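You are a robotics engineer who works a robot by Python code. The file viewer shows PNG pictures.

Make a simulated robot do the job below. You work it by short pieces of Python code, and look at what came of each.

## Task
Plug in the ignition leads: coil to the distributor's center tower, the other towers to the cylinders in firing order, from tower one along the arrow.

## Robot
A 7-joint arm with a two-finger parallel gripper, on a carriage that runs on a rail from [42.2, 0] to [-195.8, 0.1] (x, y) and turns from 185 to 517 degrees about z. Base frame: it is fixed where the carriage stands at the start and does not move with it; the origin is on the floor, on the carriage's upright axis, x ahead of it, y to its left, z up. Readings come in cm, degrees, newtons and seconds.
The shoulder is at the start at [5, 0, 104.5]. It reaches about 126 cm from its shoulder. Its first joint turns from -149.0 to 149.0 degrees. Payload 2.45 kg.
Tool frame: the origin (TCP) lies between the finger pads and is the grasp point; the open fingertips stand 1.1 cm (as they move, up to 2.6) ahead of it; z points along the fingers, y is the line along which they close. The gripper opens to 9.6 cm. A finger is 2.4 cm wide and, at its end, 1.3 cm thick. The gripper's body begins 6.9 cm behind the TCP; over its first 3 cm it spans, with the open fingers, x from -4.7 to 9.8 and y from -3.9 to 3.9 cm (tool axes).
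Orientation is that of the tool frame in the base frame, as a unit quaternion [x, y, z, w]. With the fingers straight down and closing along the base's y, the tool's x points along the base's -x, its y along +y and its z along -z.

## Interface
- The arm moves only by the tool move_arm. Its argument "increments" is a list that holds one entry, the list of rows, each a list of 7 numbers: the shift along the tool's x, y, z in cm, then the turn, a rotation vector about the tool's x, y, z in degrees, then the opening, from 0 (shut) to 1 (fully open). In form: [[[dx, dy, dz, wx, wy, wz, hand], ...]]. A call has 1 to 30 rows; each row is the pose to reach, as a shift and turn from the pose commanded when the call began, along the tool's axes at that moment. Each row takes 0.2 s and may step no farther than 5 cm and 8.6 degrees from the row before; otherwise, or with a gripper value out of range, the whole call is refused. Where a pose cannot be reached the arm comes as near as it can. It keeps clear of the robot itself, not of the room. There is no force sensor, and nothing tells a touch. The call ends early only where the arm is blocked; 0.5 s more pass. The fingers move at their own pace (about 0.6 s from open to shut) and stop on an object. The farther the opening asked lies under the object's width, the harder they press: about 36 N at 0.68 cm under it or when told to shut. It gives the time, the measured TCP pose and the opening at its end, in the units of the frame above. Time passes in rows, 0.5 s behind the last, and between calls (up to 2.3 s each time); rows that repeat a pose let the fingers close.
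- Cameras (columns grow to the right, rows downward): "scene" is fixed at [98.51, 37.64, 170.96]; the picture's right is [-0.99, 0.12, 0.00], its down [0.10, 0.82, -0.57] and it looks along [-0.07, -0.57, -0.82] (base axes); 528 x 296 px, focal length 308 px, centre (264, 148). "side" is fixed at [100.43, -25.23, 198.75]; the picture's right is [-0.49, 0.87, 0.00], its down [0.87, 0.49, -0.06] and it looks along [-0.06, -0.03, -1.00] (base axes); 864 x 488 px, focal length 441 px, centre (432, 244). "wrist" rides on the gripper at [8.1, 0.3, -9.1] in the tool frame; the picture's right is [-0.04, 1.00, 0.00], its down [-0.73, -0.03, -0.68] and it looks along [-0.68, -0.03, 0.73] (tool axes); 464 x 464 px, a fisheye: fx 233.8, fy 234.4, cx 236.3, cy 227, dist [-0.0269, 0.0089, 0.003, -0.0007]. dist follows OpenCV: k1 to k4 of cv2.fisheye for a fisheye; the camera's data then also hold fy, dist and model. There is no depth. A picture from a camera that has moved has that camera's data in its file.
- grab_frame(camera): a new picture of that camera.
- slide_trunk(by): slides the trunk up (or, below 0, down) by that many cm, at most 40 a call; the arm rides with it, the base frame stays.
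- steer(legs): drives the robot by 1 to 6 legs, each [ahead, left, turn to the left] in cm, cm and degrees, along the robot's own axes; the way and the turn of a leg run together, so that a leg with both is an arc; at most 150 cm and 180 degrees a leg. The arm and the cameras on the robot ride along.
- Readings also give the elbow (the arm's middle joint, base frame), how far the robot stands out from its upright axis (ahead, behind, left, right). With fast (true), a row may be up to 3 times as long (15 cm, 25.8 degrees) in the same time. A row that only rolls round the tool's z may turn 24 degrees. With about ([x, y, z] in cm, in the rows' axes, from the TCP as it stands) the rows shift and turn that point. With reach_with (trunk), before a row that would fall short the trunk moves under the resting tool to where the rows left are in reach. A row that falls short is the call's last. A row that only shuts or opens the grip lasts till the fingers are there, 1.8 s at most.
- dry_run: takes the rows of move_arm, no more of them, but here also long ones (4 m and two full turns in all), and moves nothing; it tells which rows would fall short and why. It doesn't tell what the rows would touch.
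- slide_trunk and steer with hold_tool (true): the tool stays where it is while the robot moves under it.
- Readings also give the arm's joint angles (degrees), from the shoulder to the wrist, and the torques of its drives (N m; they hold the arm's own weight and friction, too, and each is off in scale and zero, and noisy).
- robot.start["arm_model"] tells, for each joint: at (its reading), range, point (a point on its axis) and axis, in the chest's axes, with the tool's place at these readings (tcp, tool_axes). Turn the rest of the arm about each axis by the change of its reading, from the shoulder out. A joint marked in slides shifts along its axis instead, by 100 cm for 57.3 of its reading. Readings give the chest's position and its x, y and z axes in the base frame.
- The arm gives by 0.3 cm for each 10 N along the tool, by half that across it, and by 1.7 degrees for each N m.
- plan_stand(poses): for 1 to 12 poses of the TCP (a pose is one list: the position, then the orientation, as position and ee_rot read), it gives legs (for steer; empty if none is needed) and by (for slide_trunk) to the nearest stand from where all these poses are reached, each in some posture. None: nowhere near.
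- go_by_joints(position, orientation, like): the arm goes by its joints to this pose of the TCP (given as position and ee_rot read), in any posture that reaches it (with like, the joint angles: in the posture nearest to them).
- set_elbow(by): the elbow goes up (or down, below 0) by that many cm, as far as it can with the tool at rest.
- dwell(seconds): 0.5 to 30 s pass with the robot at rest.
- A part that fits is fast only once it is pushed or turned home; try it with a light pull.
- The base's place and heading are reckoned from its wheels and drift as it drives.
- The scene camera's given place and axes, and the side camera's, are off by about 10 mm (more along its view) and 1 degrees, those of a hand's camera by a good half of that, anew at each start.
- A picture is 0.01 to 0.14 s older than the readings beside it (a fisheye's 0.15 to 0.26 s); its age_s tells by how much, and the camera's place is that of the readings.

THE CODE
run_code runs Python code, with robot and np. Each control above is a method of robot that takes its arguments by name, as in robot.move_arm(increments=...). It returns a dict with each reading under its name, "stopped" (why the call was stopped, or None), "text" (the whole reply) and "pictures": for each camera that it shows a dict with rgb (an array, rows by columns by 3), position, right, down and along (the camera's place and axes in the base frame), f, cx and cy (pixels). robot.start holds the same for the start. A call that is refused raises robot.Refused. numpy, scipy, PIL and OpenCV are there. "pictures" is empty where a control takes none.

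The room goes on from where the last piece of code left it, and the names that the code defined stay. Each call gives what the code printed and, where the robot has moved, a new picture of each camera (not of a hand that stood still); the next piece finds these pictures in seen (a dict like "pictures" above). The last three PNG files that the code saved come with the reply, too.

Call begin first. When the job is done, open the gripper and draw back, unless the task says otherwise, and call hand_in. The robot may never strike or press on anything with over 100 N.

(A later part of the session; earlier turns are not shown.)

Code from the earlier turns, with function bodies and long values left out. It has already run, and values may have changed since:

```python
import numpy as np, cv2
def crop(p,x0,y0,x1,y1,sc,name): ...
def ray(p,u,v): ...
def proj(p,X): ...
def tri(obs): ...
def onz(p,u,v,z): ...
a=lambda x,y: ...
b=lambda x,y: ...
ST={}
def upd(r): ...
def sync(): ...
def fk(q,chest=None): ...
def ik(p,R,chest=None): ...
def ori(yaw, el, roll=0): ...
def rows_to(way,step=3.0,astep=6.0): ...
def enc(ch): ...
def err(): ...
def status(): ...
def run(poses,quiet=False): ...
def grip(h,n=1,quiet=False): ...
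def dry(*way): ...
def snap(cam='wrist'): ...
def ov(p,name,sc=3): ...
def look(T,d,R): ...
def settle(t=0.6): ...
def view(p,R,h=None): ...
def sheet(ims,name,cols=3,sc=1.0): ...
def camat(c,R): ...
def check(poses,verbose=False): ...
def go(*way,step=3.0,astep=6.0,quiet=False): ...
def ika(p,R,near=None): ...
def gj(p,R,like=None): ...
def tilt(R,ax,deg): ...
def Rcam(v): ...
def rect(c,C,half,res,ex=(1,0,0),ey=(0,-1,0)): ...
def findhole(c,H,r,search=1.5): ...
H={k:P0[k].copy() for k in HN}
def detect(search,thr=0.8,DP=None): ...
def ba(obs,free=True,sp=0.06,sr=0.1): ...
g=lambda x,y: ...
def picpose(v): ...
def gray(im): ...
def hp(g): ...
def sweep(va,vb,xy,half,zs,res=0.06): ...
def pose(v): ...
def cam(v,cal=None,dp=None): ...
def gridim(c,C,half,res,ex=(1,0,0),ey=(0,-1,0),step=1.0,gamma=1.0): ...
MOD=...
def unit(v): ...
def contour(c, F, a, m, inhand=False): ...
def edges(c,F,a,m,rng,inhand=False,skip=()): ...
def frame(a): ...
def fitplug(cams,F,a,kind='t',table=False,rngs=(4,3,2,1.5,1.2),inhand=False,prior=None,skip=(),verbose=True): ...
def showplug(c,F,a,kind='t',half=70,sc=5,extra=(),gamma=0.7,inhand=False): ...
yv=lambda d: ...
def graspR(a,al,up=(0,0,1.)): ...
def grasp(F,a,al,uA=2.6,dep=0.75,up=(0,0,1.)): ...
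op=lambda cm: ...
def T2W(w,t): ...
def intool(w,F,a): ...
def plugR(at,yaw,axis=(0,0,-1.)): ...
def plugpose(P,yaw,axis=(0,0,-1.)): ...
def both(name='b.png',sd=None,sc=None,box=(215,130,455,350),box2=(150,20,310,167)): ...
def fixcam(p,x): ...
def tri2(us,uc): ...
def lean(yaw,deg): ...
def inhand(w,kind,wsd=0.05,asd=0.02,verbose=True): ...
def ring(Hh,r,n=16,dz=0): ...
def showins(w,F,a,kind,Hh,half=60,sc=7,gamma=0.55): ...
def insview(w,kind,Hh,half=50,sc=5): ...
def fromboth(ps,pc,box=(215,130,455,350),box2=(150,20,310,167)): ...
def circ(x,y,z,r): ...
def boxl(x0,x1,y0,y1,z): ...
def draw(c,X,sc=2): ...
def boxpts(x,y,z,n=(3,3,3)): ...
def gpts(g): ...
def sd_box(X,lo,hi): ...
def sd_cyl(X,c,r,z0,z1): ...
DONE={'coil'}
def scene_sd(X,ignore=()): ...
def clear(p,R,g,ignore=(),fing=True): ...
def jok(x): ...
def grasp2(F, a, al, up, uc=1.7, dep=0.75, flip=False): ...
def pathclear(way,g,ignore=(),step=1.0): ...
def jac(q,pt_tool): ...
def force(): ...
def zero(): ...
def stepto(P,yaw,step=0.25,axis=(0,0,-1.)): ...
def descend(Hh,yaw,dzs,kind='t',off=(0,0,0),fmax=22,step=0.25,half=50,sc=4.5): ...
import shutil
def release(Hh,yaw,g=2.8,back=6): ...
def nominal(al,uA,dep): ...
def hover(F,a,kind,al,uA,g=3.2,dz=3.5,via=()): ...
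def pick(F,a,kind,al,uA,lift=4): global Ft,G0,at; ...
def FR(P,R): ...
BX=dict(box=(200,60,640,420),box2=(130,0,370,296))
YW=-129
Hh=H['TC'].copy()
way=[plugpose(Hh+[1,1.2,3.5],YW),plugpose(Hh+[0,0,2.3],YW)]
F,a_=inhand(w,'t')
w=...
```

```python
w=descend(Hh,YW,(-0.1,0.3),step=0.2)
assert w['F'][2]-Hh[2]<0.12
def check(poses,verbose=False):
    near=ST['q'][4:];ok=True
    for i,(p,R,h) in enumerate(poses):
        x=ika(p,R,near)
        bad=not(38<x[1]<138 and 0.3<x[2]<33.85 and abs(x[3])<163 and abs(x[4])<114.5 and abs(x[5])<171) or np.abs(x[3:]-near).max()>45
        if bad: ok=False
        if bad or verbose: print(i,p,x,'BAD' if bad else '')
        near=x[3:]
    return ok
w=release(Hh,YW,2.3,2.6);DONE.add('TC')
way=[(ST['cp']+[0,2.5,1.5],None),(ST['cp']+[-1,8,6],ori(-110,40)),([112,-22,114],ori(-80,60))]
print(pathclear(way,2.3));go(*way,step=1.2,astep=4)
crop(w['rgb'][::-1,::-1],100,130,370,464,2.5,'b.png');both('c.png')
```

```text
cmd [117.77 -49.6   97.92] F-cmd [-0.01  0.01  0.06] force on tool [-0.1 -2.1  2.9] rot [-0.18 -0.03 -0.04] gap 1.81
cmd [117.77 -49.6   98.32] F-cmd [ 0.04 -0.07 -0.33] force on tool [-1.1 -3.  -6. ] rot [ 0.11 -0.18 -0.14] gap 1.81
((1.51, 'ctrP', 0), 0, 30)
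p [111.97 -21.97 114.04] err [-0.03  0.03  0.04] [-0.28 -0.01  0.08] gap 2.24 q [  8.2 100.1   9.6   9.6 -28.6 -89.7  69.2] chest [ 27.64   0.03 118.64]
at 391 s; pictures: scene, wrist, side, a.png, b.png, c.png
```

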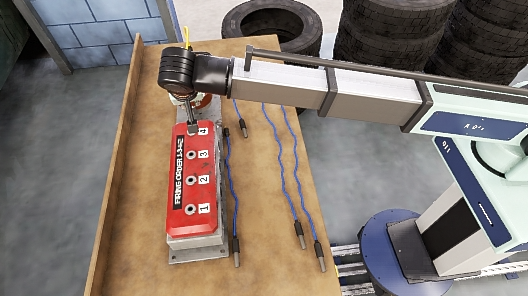

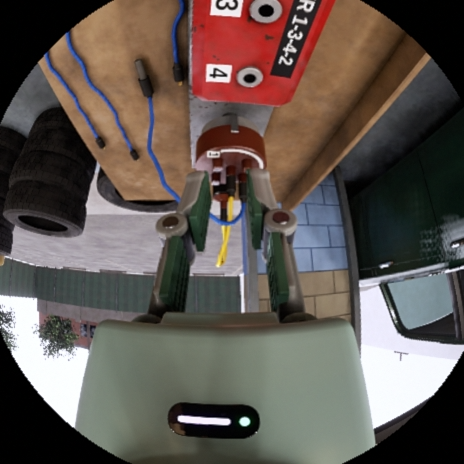

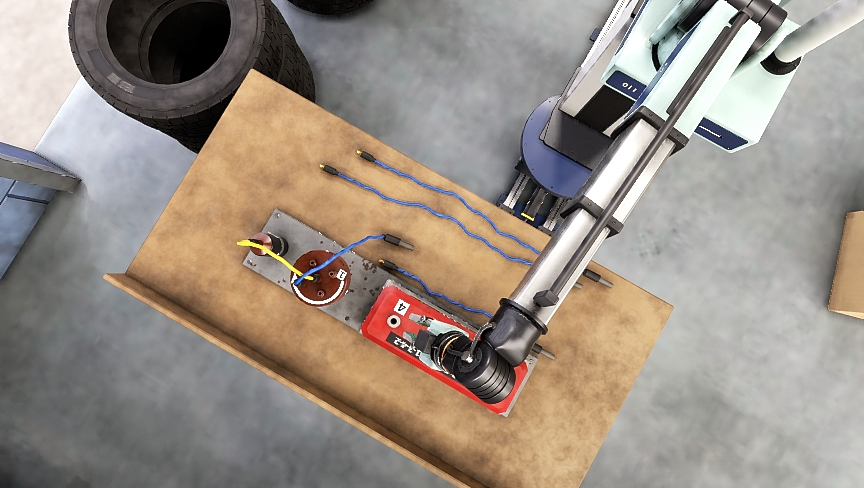

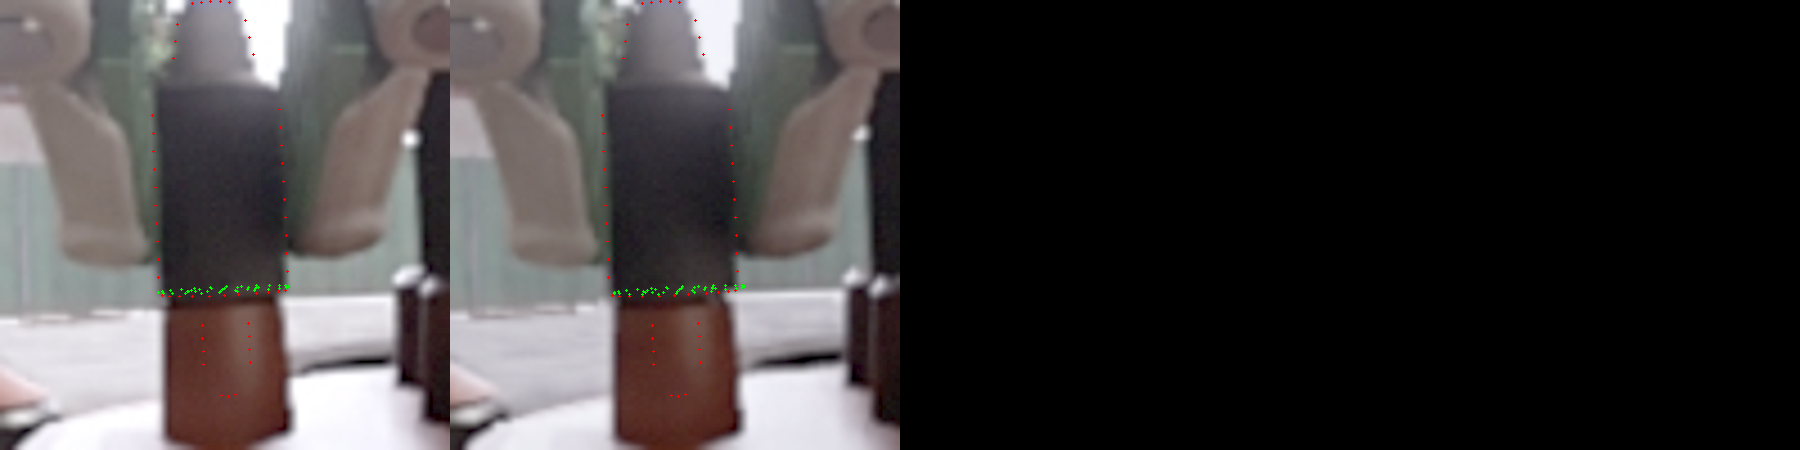

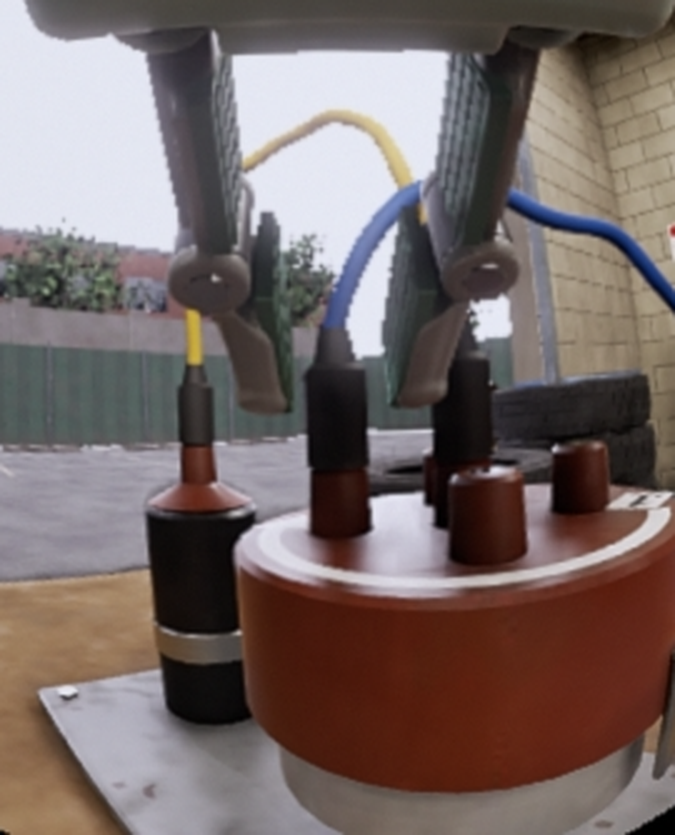

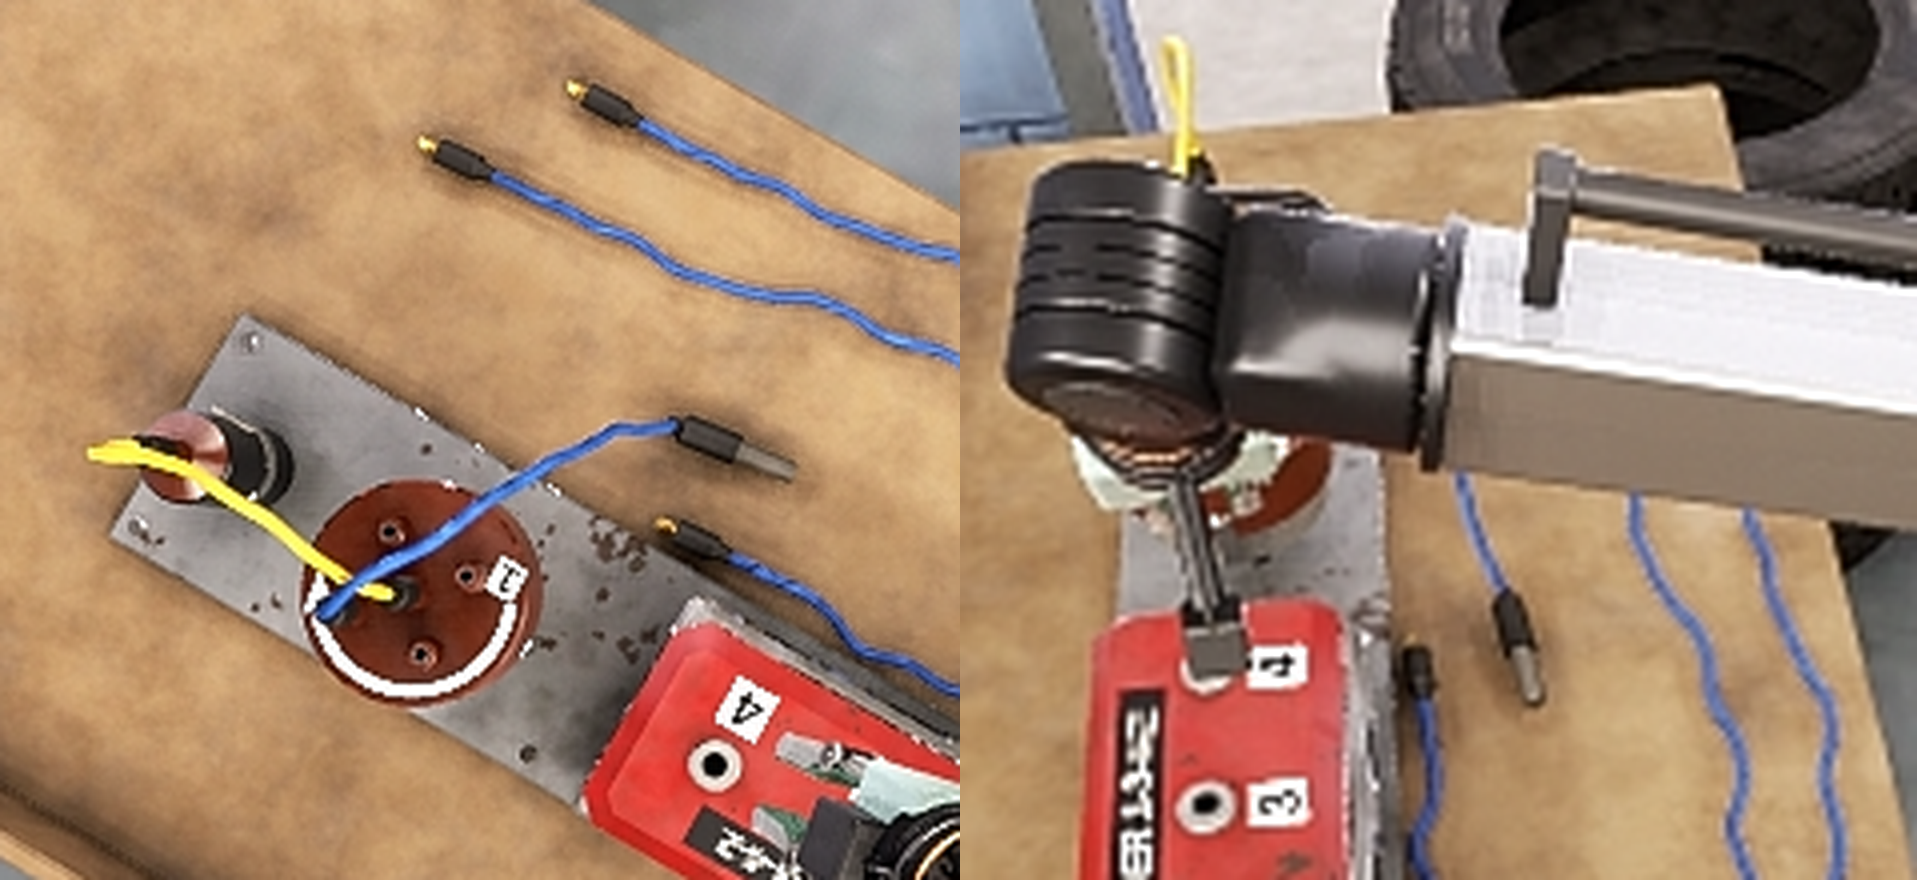

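```python
Rr,e=fromboth((679,428),(1504,592));Tt,e2=fromboth((795,470),(1534,703));print(Rr,e,Tt,e2,np.linalg.norm(Rr-Tt))
U=[]
go(([98,-25,108],ori(-60,80),op(6)),quiet=True)
for cpos,yaw,el in [((86,-35,101),0,90),((98,-26,102),-85,100)]:
    p,R=camat(cpos,ori(yaw,el));pc=pathclear([(p,R)],6);print(p,pc);assert pc[0][0]>1
    go((p,R),quiet=True);settle();U.append(snap())
cs=[cam(u) for u in U];a_=unit(Tt-Rr);F=(Rr+Tt)/2+0.5*a_
F,a_=fitplug(cs,F,a_,'s',skip=('pin',),rngs=(6,5,3,2,1.5,1.2))
sheet([showplug(c_,F,a_,'s',half=75,sc=5) for c_ in cs],'a.png',2)
```

```text
[ 99.26 -40.05  84.36] [0.05, 0.05] [ 98.   -32.28  82.66] [0.21, 0.21] 8.05555768907869
[ 94.04 -35.33  92.08] ((7.85, 'table', 0), 19, 20)
[ 98.23 -32.37  91.82] ((4.82, 'eng', 0), 21, 22)
F [ 98.59 -36.16  83.07] a [-0.135, 0.985, -0.112] yaw 97.8 pitch -6.4 {'boot': (40, 0.029), 'taper': (10, -0.01), 'front': (16, -0.0), 'pinbase': (6, 0.005), 'rear': (5, -0.031), 'tip': (8, -0.0)}
at 401 s; pictures: scene, wrist, side, a.png
```

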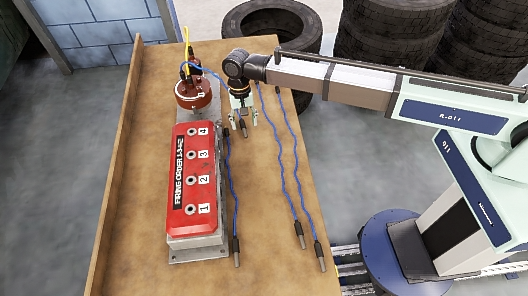

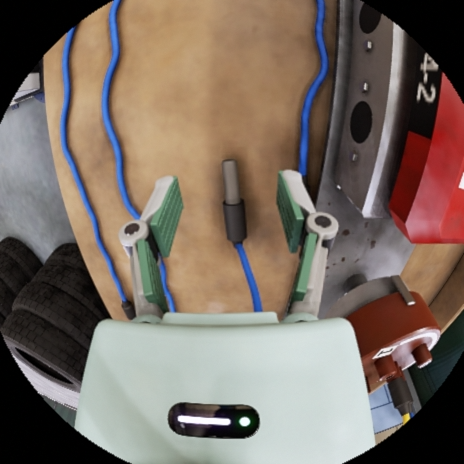

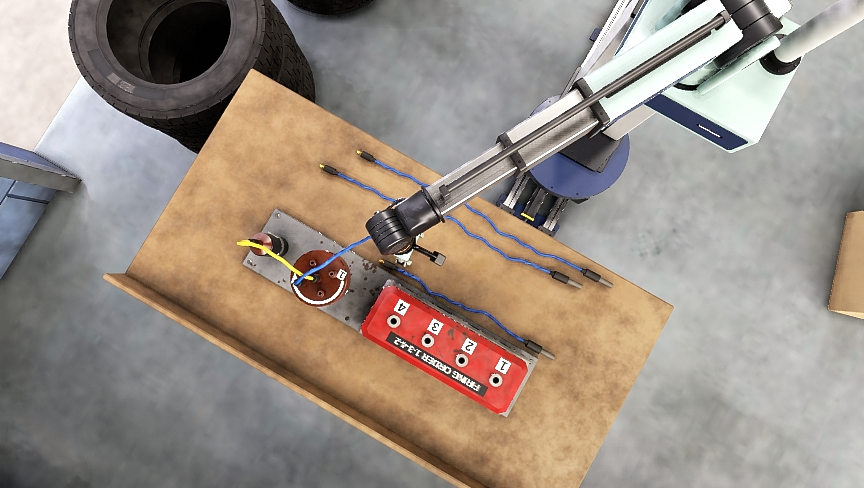

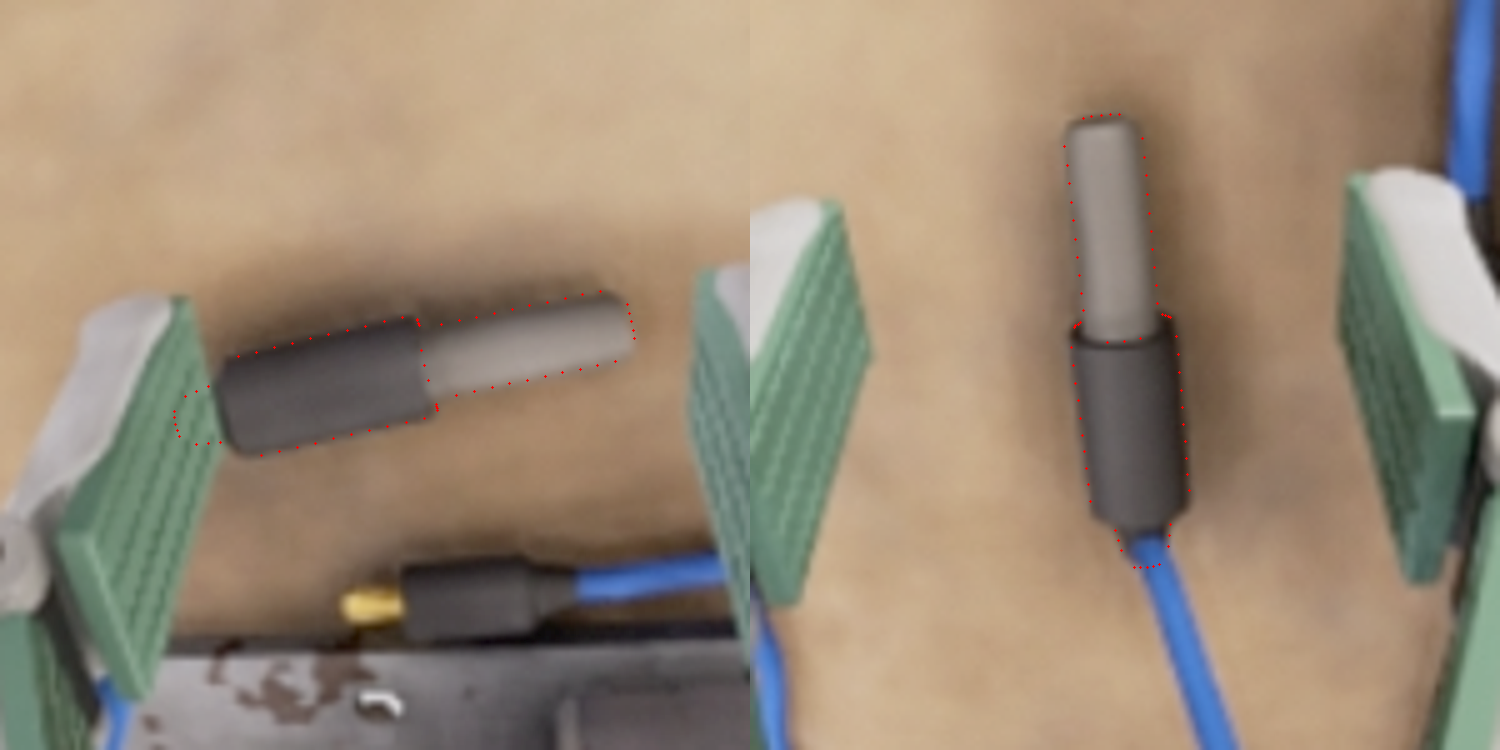

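```python
def hover3(F,a,kind,al,uA,dep,g=3.6,back=3.5,via=(),up=(0,0,1.),cams=(),skip=('pin',)):
    gp,gR=grasp(F,a,al,uA,dep,up)
    way=list(via)+[(gp-back*gR[:,2],gR,op(g))];pc=pathclear(way,g);print(pc,clear(gp,gR,g),ika(gp,gR));assert pc[0][0]>0.3
    go(*way,step=2,astep=5);settle(1);w=snap();c=cam(w)
    F,a=fitplug(list(cams)+[c],F,a,kind,skip=skip,rngs=(3,2,1.5,1.2));sheet([showplug(c,F,a,kind,half=100,sc=4.5)],'a.png',1);return F,a,c
F,a_,c=hover3(F,a_,'s',70,3.3,1.1,cams=cs,skip=('pin','rear'))
```

```text
((3.8, 'table', 0), 8, 9) (0.39, 'table', 0) [ 33.31  81.19  20.15  10.19 -90.21  48.11]
p [ 99.04 -39.83  88.35] err [-0.05 -0.04 -0.2 ] [-0.14 -0.21  0.01] gap 3.55 q [ 33.7  83.5  10.1  10.1  10.3 -92.4  48.1] chest [ 27.64   0.03 118.64]
F [ 98.6  -36.22  83.04] a [-0.137, 0.983, -0.121] yaw 97.9 pitch -6.9 {'boot': (40, 0.034), 'taper': (13, -0.021), 'front': (23, 0.02), 'pinbase': (6, 0.046), 'tip': (15, -0.029)}
at 403 s; pictures: scene, wrist, side, a.png
```

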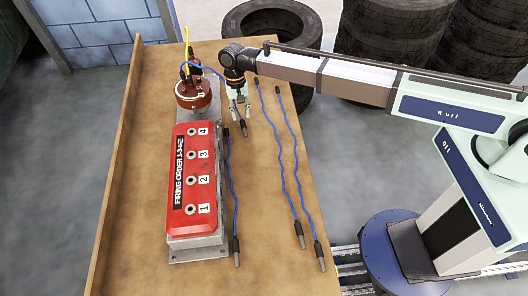

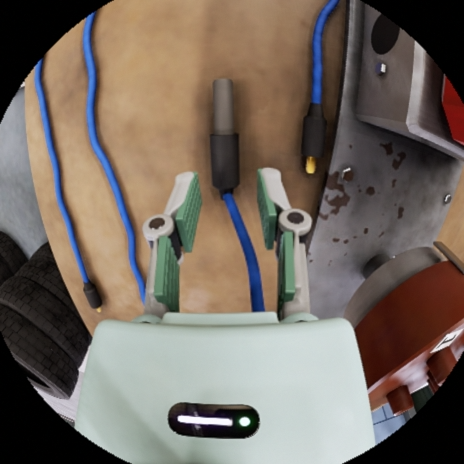

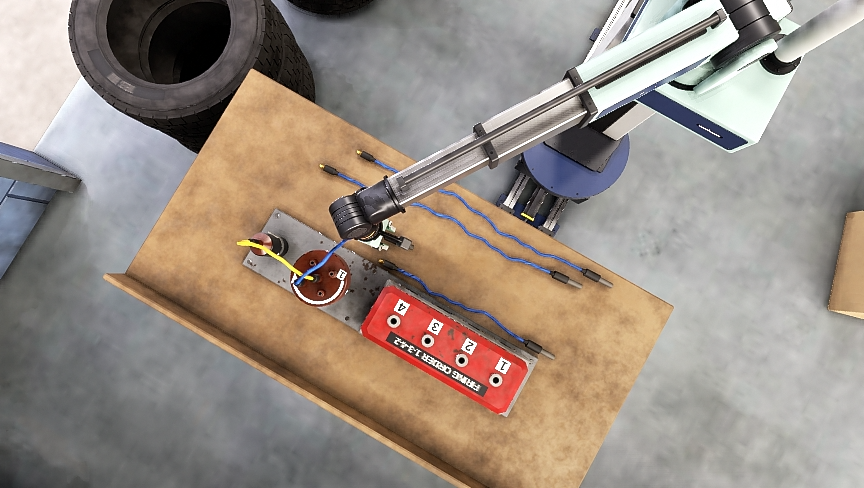

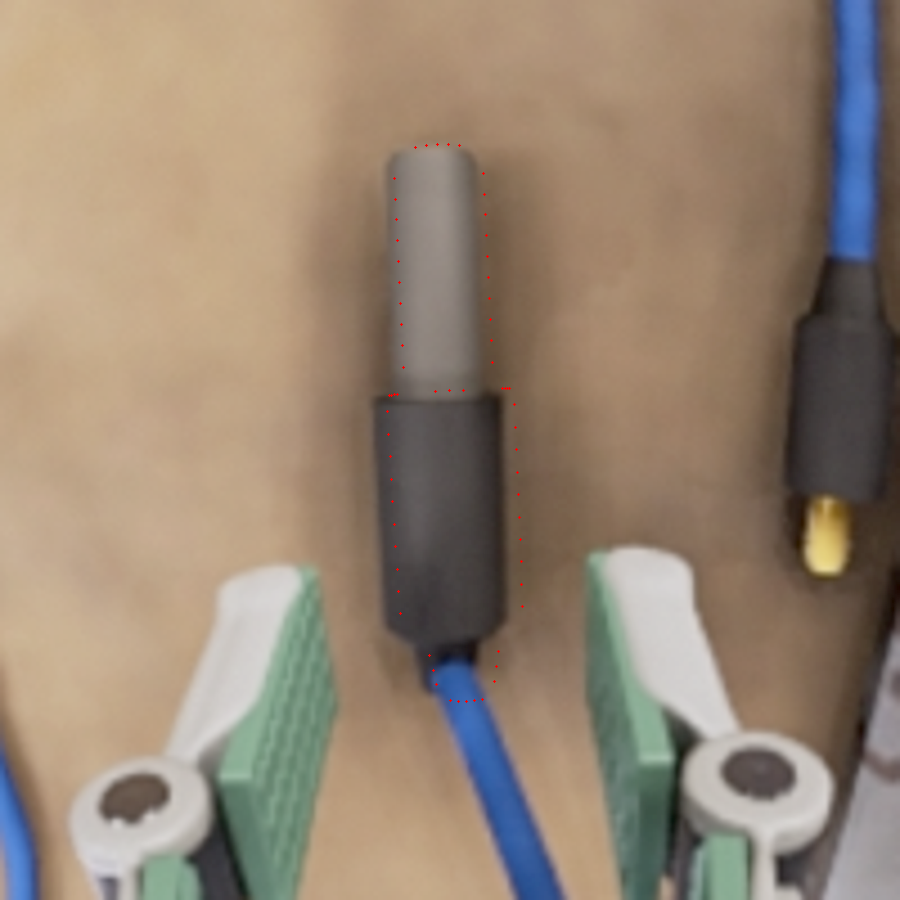

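```python
def tipprior(a0,sd=0.02): return lambda F2,a2:np.array([((F2+3.85*a2)[2]-82.68)/0.02,(a2[2]-a0[2])/sd])
F,a_=fitplug([c],F,a_,'s',prior=tipprior(a_),skip=('pin','rear'),rngs=(6,5,3,2,1.5))
gp,gR=grasp(F,a_,70,3.3,1.05)
go((gp-1.5*gR[:,2],gR,op(3.6)),step=0.6,quiet=True);settle(1);w=snap();c1=cam(w)
F1,a1=fitplug([c1],F,a_,'s',prior=tipprior(a_),skip=('pin','rear'),rngs=(6,5,3,2,1.5))
sheet([showplug(c,F,a_,'s',half=100,sc=4),showplug(c1,F1,a1,'s',half=100,sc=4)],'a.png',2)
```

```text
F [ 98.41 -36.29  83.15] a [-0.122, 0.985, -0.122] yaw 97.1 pitch -7.0 {'boot': (20, 0.007), 'taper': (6, -0.045), 'front': (11, 0.007), 'tip': (5, -0.007)}
F [ 98.52 -36.25  83.05] a [-0.067, 0.993, -0.098] yaw 93.8 pitch -5.6 {'boot': (10, 0.007), 'front': (4, 0.01), 'tip': (3, -0.058)}
at 405 s; pictures: scene, wrist, side, a.png
```

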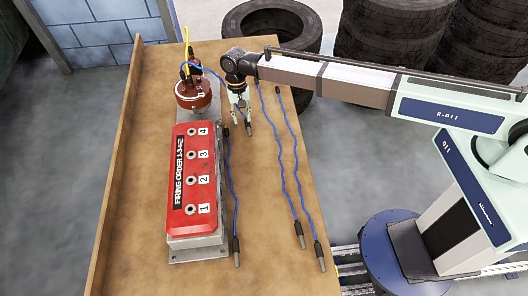

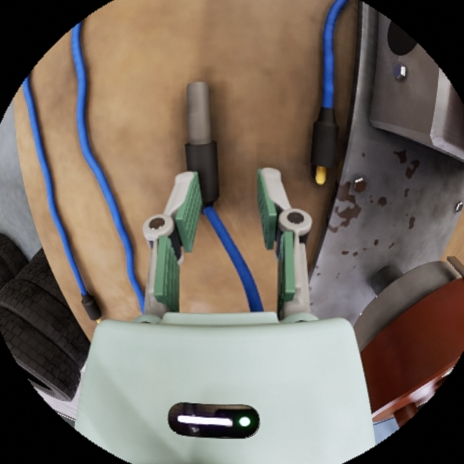

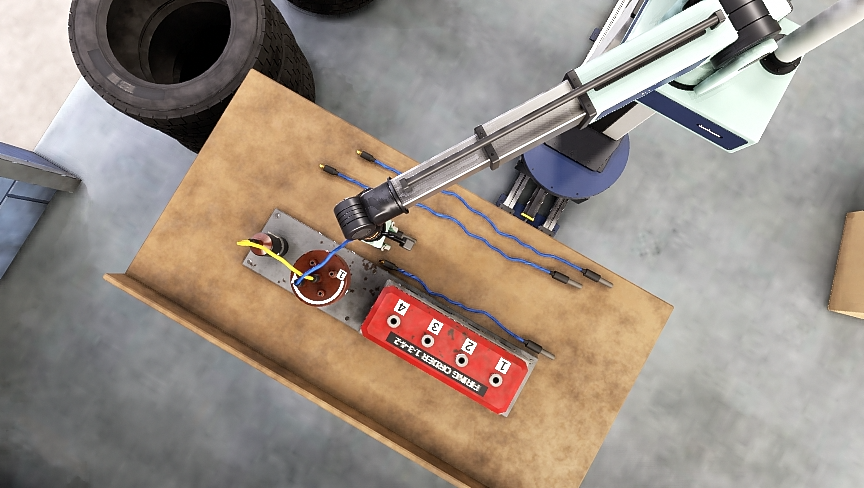

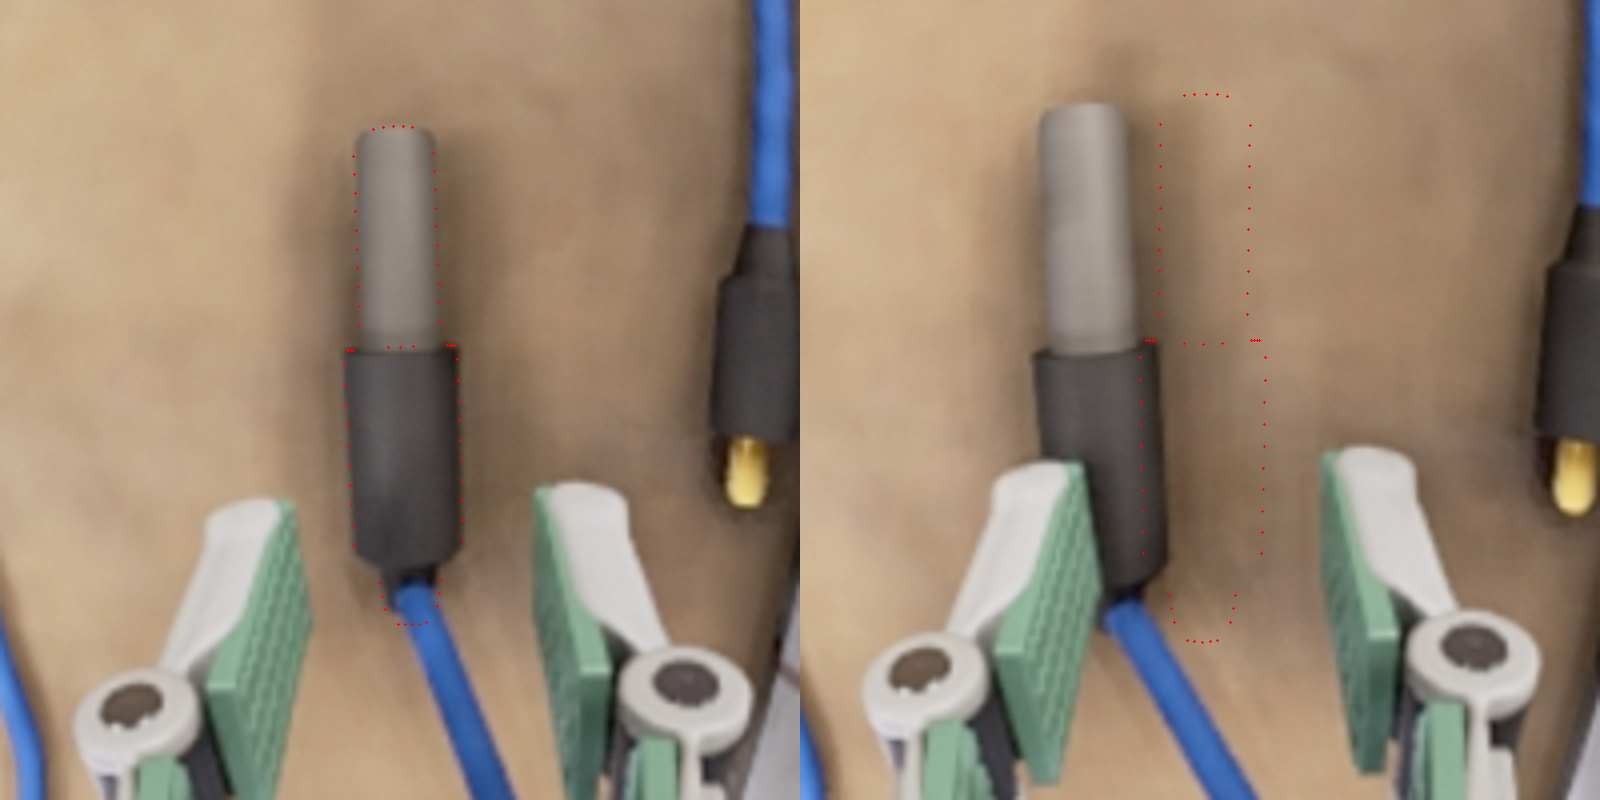

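```python
go((ST['cp']+[0,0,2.0],None),step=0.7,quiet=True)
Fg=F-1.6*gR[:,1]*np.sign(gR[0,1])
gp,gR=grasp(Fg,a_,80,3.3,1.0)
go((gp-3.0*gR[:,2],gR,op(4.6)),step=0.7,quiet=True);settle(2);w=snap();c=cam(w)
sheet([gridim(c,Fg,(4,6),0.015,gamma=0.8),showplug(c,Fg,a_,'s',half=100,sc=4)],'a.png',2)
```

```text
at 409 s; pictures: scene, wrist, side, a.png
```

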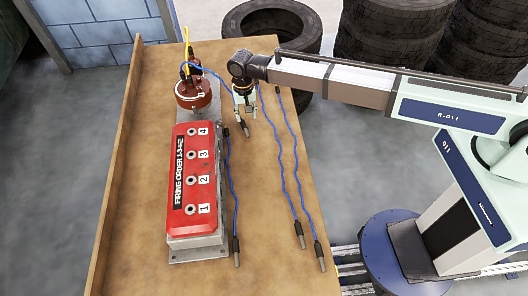

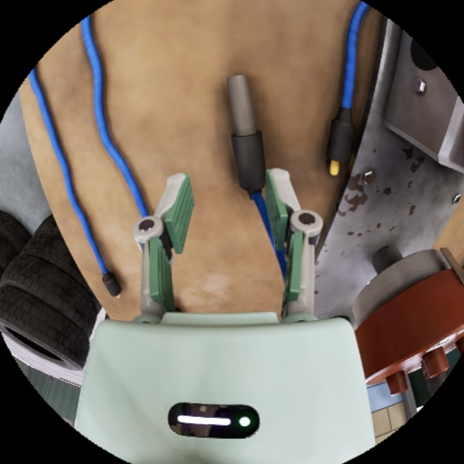

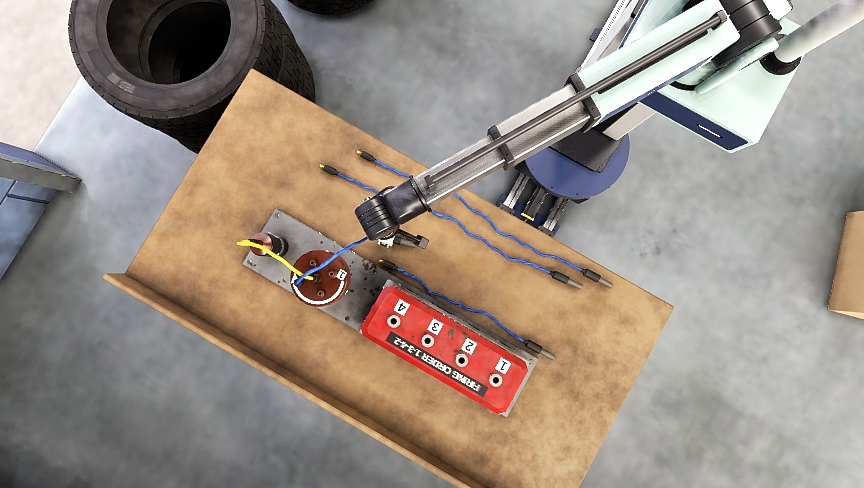

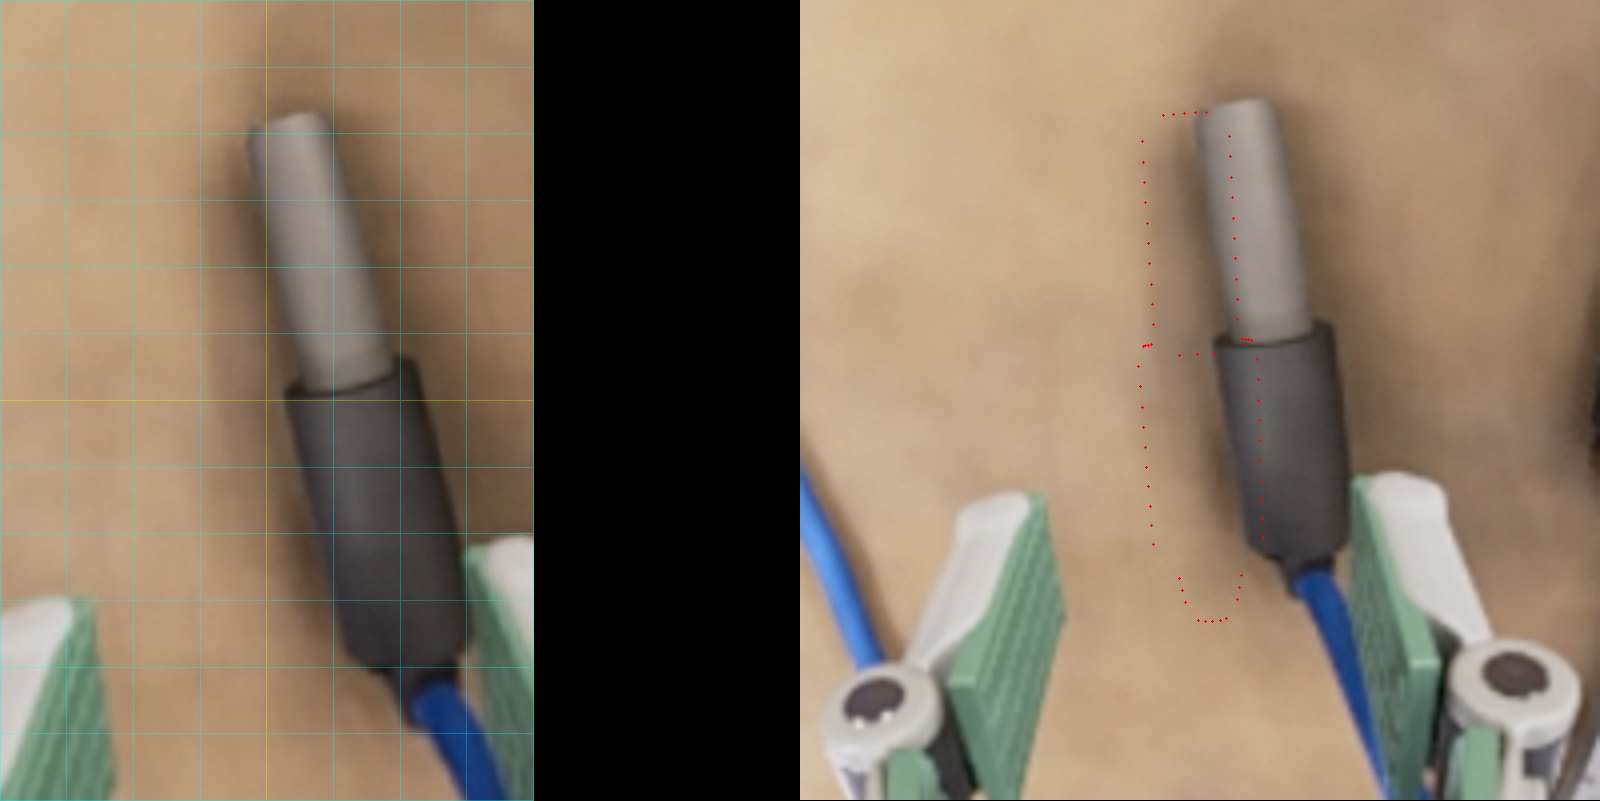

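```python
a0=unit(yv(102)+[0,0,-0.12])
F,a_=fitplug([c],Fg+[1.25,0.35,0],a0,'s',prior=tipprior(a0),skip=('pin','rear','taper'),rngs=(4,3,2,1.5))
gp,gR=grasp(F,a_,78,3.3,1.0)
go((gp-3.0*gR[:,2]+[-0.4,0,0],gR,op(5.5)),(gp+[-0.4,0,0.1],gR),step=0.5,quiet=True);settle(1.5);w=snap();c1=cam(w)
sheet([gridim(c1,F,(4,6),0.015,gamma=0.8),showplug(c1,F,a_,'s',half=100,sc=4)],'a.png',2)
```

```text
F [ 98.07 -36.14  83.07] a [-0.229, 0.968, -0.1] yaw 103.3 pitch -5.7 {'boot': (20, 0.024), 'front': (8, 0.007), 'pinbase': (3, 0.0), 'tip': (5, -0.013)}
at 413 s; pictures: scene, wrist, side, a.png
```

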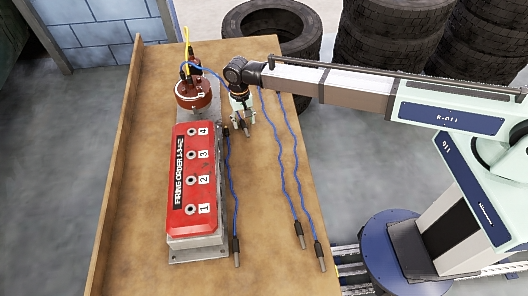

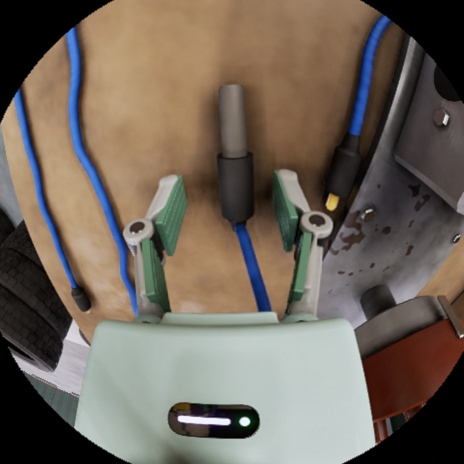

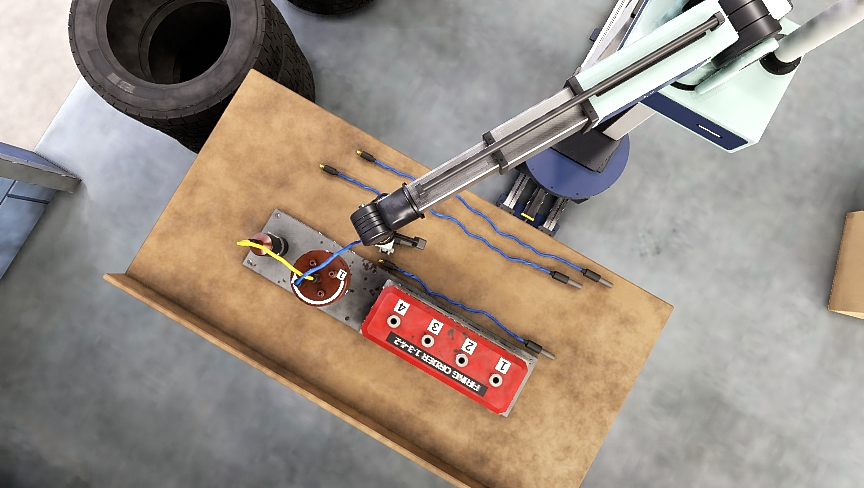

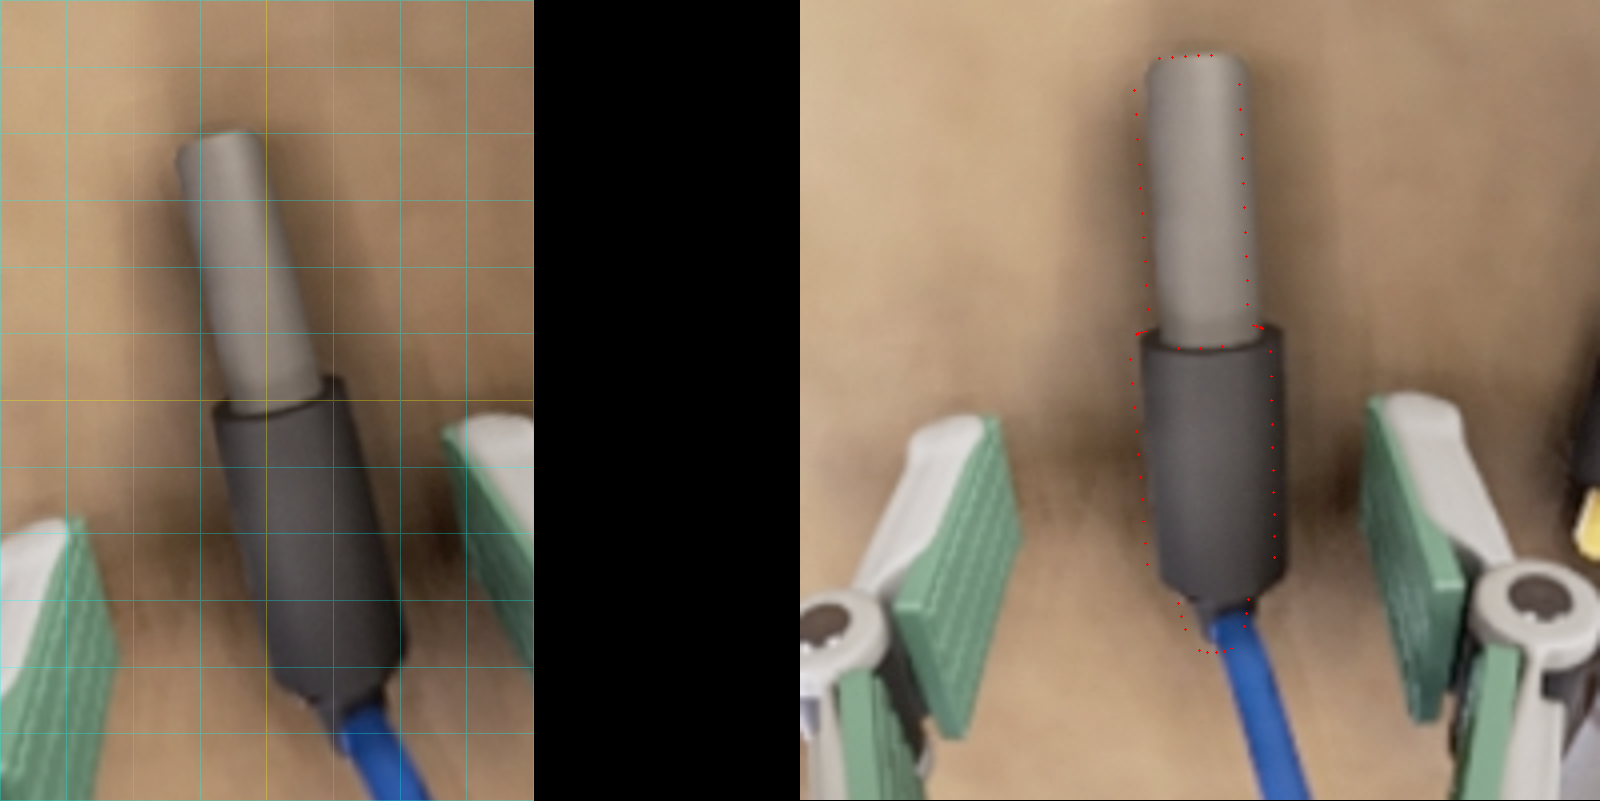

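```python
MOD['s']['R']=1.02
F,a_=fitplug([c1],F+[0.15,0,0],a_,'s',prior=tipprior(unit([-0.23,0.97,-0.112]),0.015),skip=('pin','rear','taper'),rngs=(4,3,2,1.5))
gp,gR=grasp(F,a_,78,3.3,1.0);print(clear(gp,gR,2.0))
go((gp,gR,op(3.2)),step=0.25,quiet=True);grip(op(2.4),2,quiet=True);grip(op(1.5),2,quiet=True);grip(0,2);settle();G0=snap();c=cam(G0)
F,a_=fitplug([c],F,a_,'s',prior=tipprior(a_,0.015),skip=('pin','rear','taper'),rngs=(3,2,1.5))
Ft,at=intool(G0,F,a_);print(Ft,at.round(3).tolist())
go((gp+[0,0,5],None),step=1,quiet=True);settle();w=snap()
def inhand(w,kind,wsd=0.05,asd=0.02,verbose=True):
    c=cam(w);p,R=w['pose'];F0=p+R@Ft;a0=R@at;v=unit(F0-c['position'])
    pr=lambda F2,a2:np.r_[((F2-2*a2)-(F0-2*a0))@v/wsd,(a2-a0)@v/asd,(a2@R[:,1])/0.004]
    F,a=fitplug([c],F0,a0,kind,prior=pr,rngs=(2.5,1.5,1.2),skip=('pin',) if kind=='t' else ('rear','taper','pin'),verbose=verbose)
    f2,a2=intool(w,F,a);print('in tool',f2,a2.round(3).tolist(),'was',Ft,at.round(3).tolist());return F,a
F2,a2=inhand(w,'s')
sheet([showplug(c,F,a_,'s',half=100,sc=4),showplug(cam(w),T2W(w,Ft),w['pose'][1]@at,'s',half=100,sc=4)],'a.png',2)
```

```text
F [ 98.24 -36.09  83.04] a [-0.237, 0.967, -0.092] yaw 103.8 pitch -5.3 {'boot': (19, 0.006), 'front': (8, 0.009), 'pinbase': (3, -0.011), 'tip': (5, -0.005)}
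(0.34, 'table', 0)
p [ 98.67 -38.59  85.05] err [-0.16 -0.08 -0.02] [-0.24 -0.26 -0.1 ] gap 2.03 q [ 31.5  81.2   9.5   9.5   4.6 -85.7  44.1] chest [ 27.64   0.03 118.64]
F [ 98.21 -36.02  83.  ] a [-0.229, 0.97, -0.082] yaw 103.3 pitch -4.7 {'boot': (20, 0.0), 'front': (8, 0.006), 'pinbase': (3, -0.011), 'tip': (5, 0.0)}
[2.32 0.03 2.34] [0.981, 0.009, 0.194]
F [ 98.25 -35.97  88.07] a [-0.235, 0.97, -0.063] yaw 103.6 pitch -3.6 {'boot': (20, 0.009), 'front': (8, 0.0), 'pinbase': (3, 0.0), 'tip': (5, -0.005)}
in tool [2.32 0.02 2.31] [0.983, 0.002, 0.181] was [2.32 0.03 2.34] [0.981, 0.009, 0.194]
at 419 s; pictures: scene, wrist, side, a.png
```

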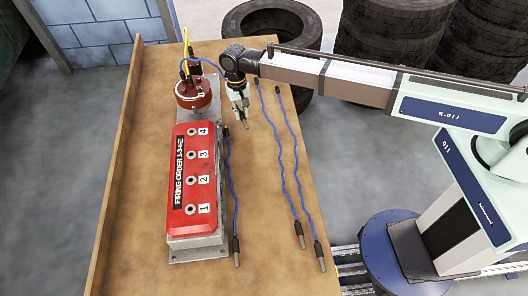

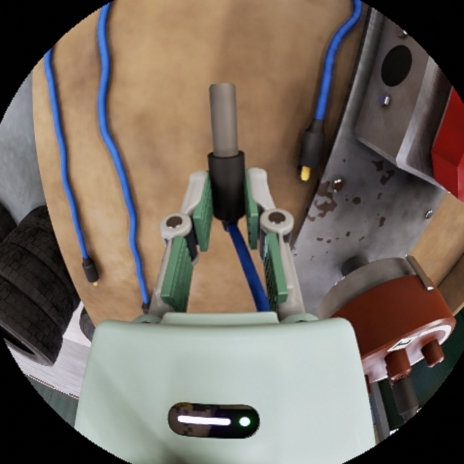

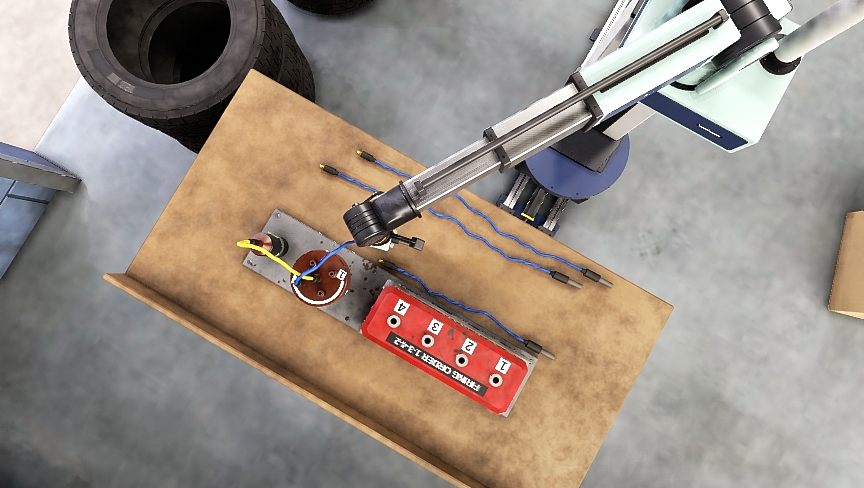

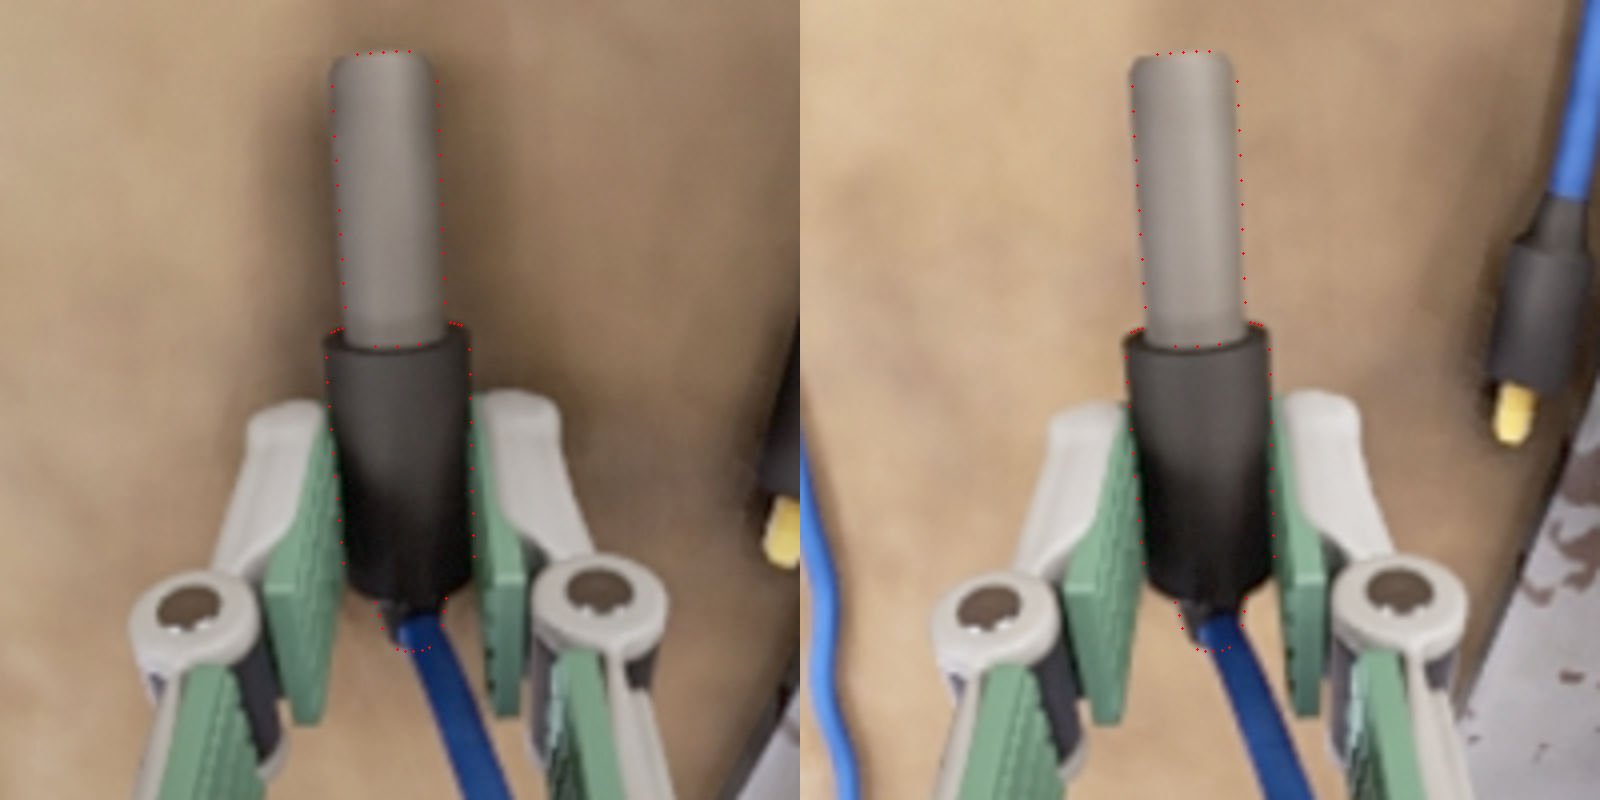

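```python
Ft=np.array([2.32,0,2.32]);at=unit([0.979,0,0.203])
Hh=H['c4'].copy();YW=-30
for yw in(-45,-30,-15,0): print(yw,clear(*plugpose(Hh,yw),3.0,('c4',)))
way=[FR([99,-32,96],ori(-70,80)),FR([102,-28,103],ori(-55,45)),plugpose([107,-27,104],-35),plugpose(Hh+[0,0,7],YW),plugpose(Hh+[0,0,4.8],YW)]
print(pathclear(way,2.0));assert pathclear(way,2.0)[0][0]>1
go(*way,step=1.3,astep=3);settle(2);w=snap()
F,a_=inhand(w,'s');print('tip',F+4*a_-Hh)
def showins(w,F,a,kind,Hh,half=60,sc=7,gamma=0.55):
    r=0.8 if kind=='t' else 1.45
    im=showplug(cam(w),F,a,kind,half=half,sc=sc,extra=ring(Hh,r*0.52)+ring(Hh,r,24,-0.0)+[Hh],gamma=gamma)
    return im[::-1,::-1]
sheet([showins(w,F,a_,'s',Hh,half=125,sc=3.6)],'a.png',1);both('b.png')
```

```text
-45 (0.53, 'eng', 4)
-30 (1.95, 'cover', 0)
-15 (1.95, 'cover', 0)
0 (1.95, 'cover', 0)
((3.8, 'cover', 4), 41, 42)
p [113.52 -26.2  103.03] err [-0.15 -0.04 -0.02] [-0.24 -0.14 -0.05] gap 2.03 q [ 13.9  80.    5.6   5.6 -82.9 -15.8  85.8] chest [ 27.65   0.03 118.64]
F [115.13 -27.06 100.27] a [-0.007, 0.004, -1.0] yaw 150.8 pitch -89.6 {'boot': (16, -0.003), 'front': (8, 0.006), 'pinbase': (3, -0.0), 'tip': (5, -0.011)}
in tool [ 2.31 -0.    2.33] [0.981, 0.001, 0.195] was [2.32 0.   2.32] [0.979, 0.0, 0.203]
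tip [-0.13  0.02  0.77]
at 431 s; pictures: scene, wrist, side, a.png, b.png
```

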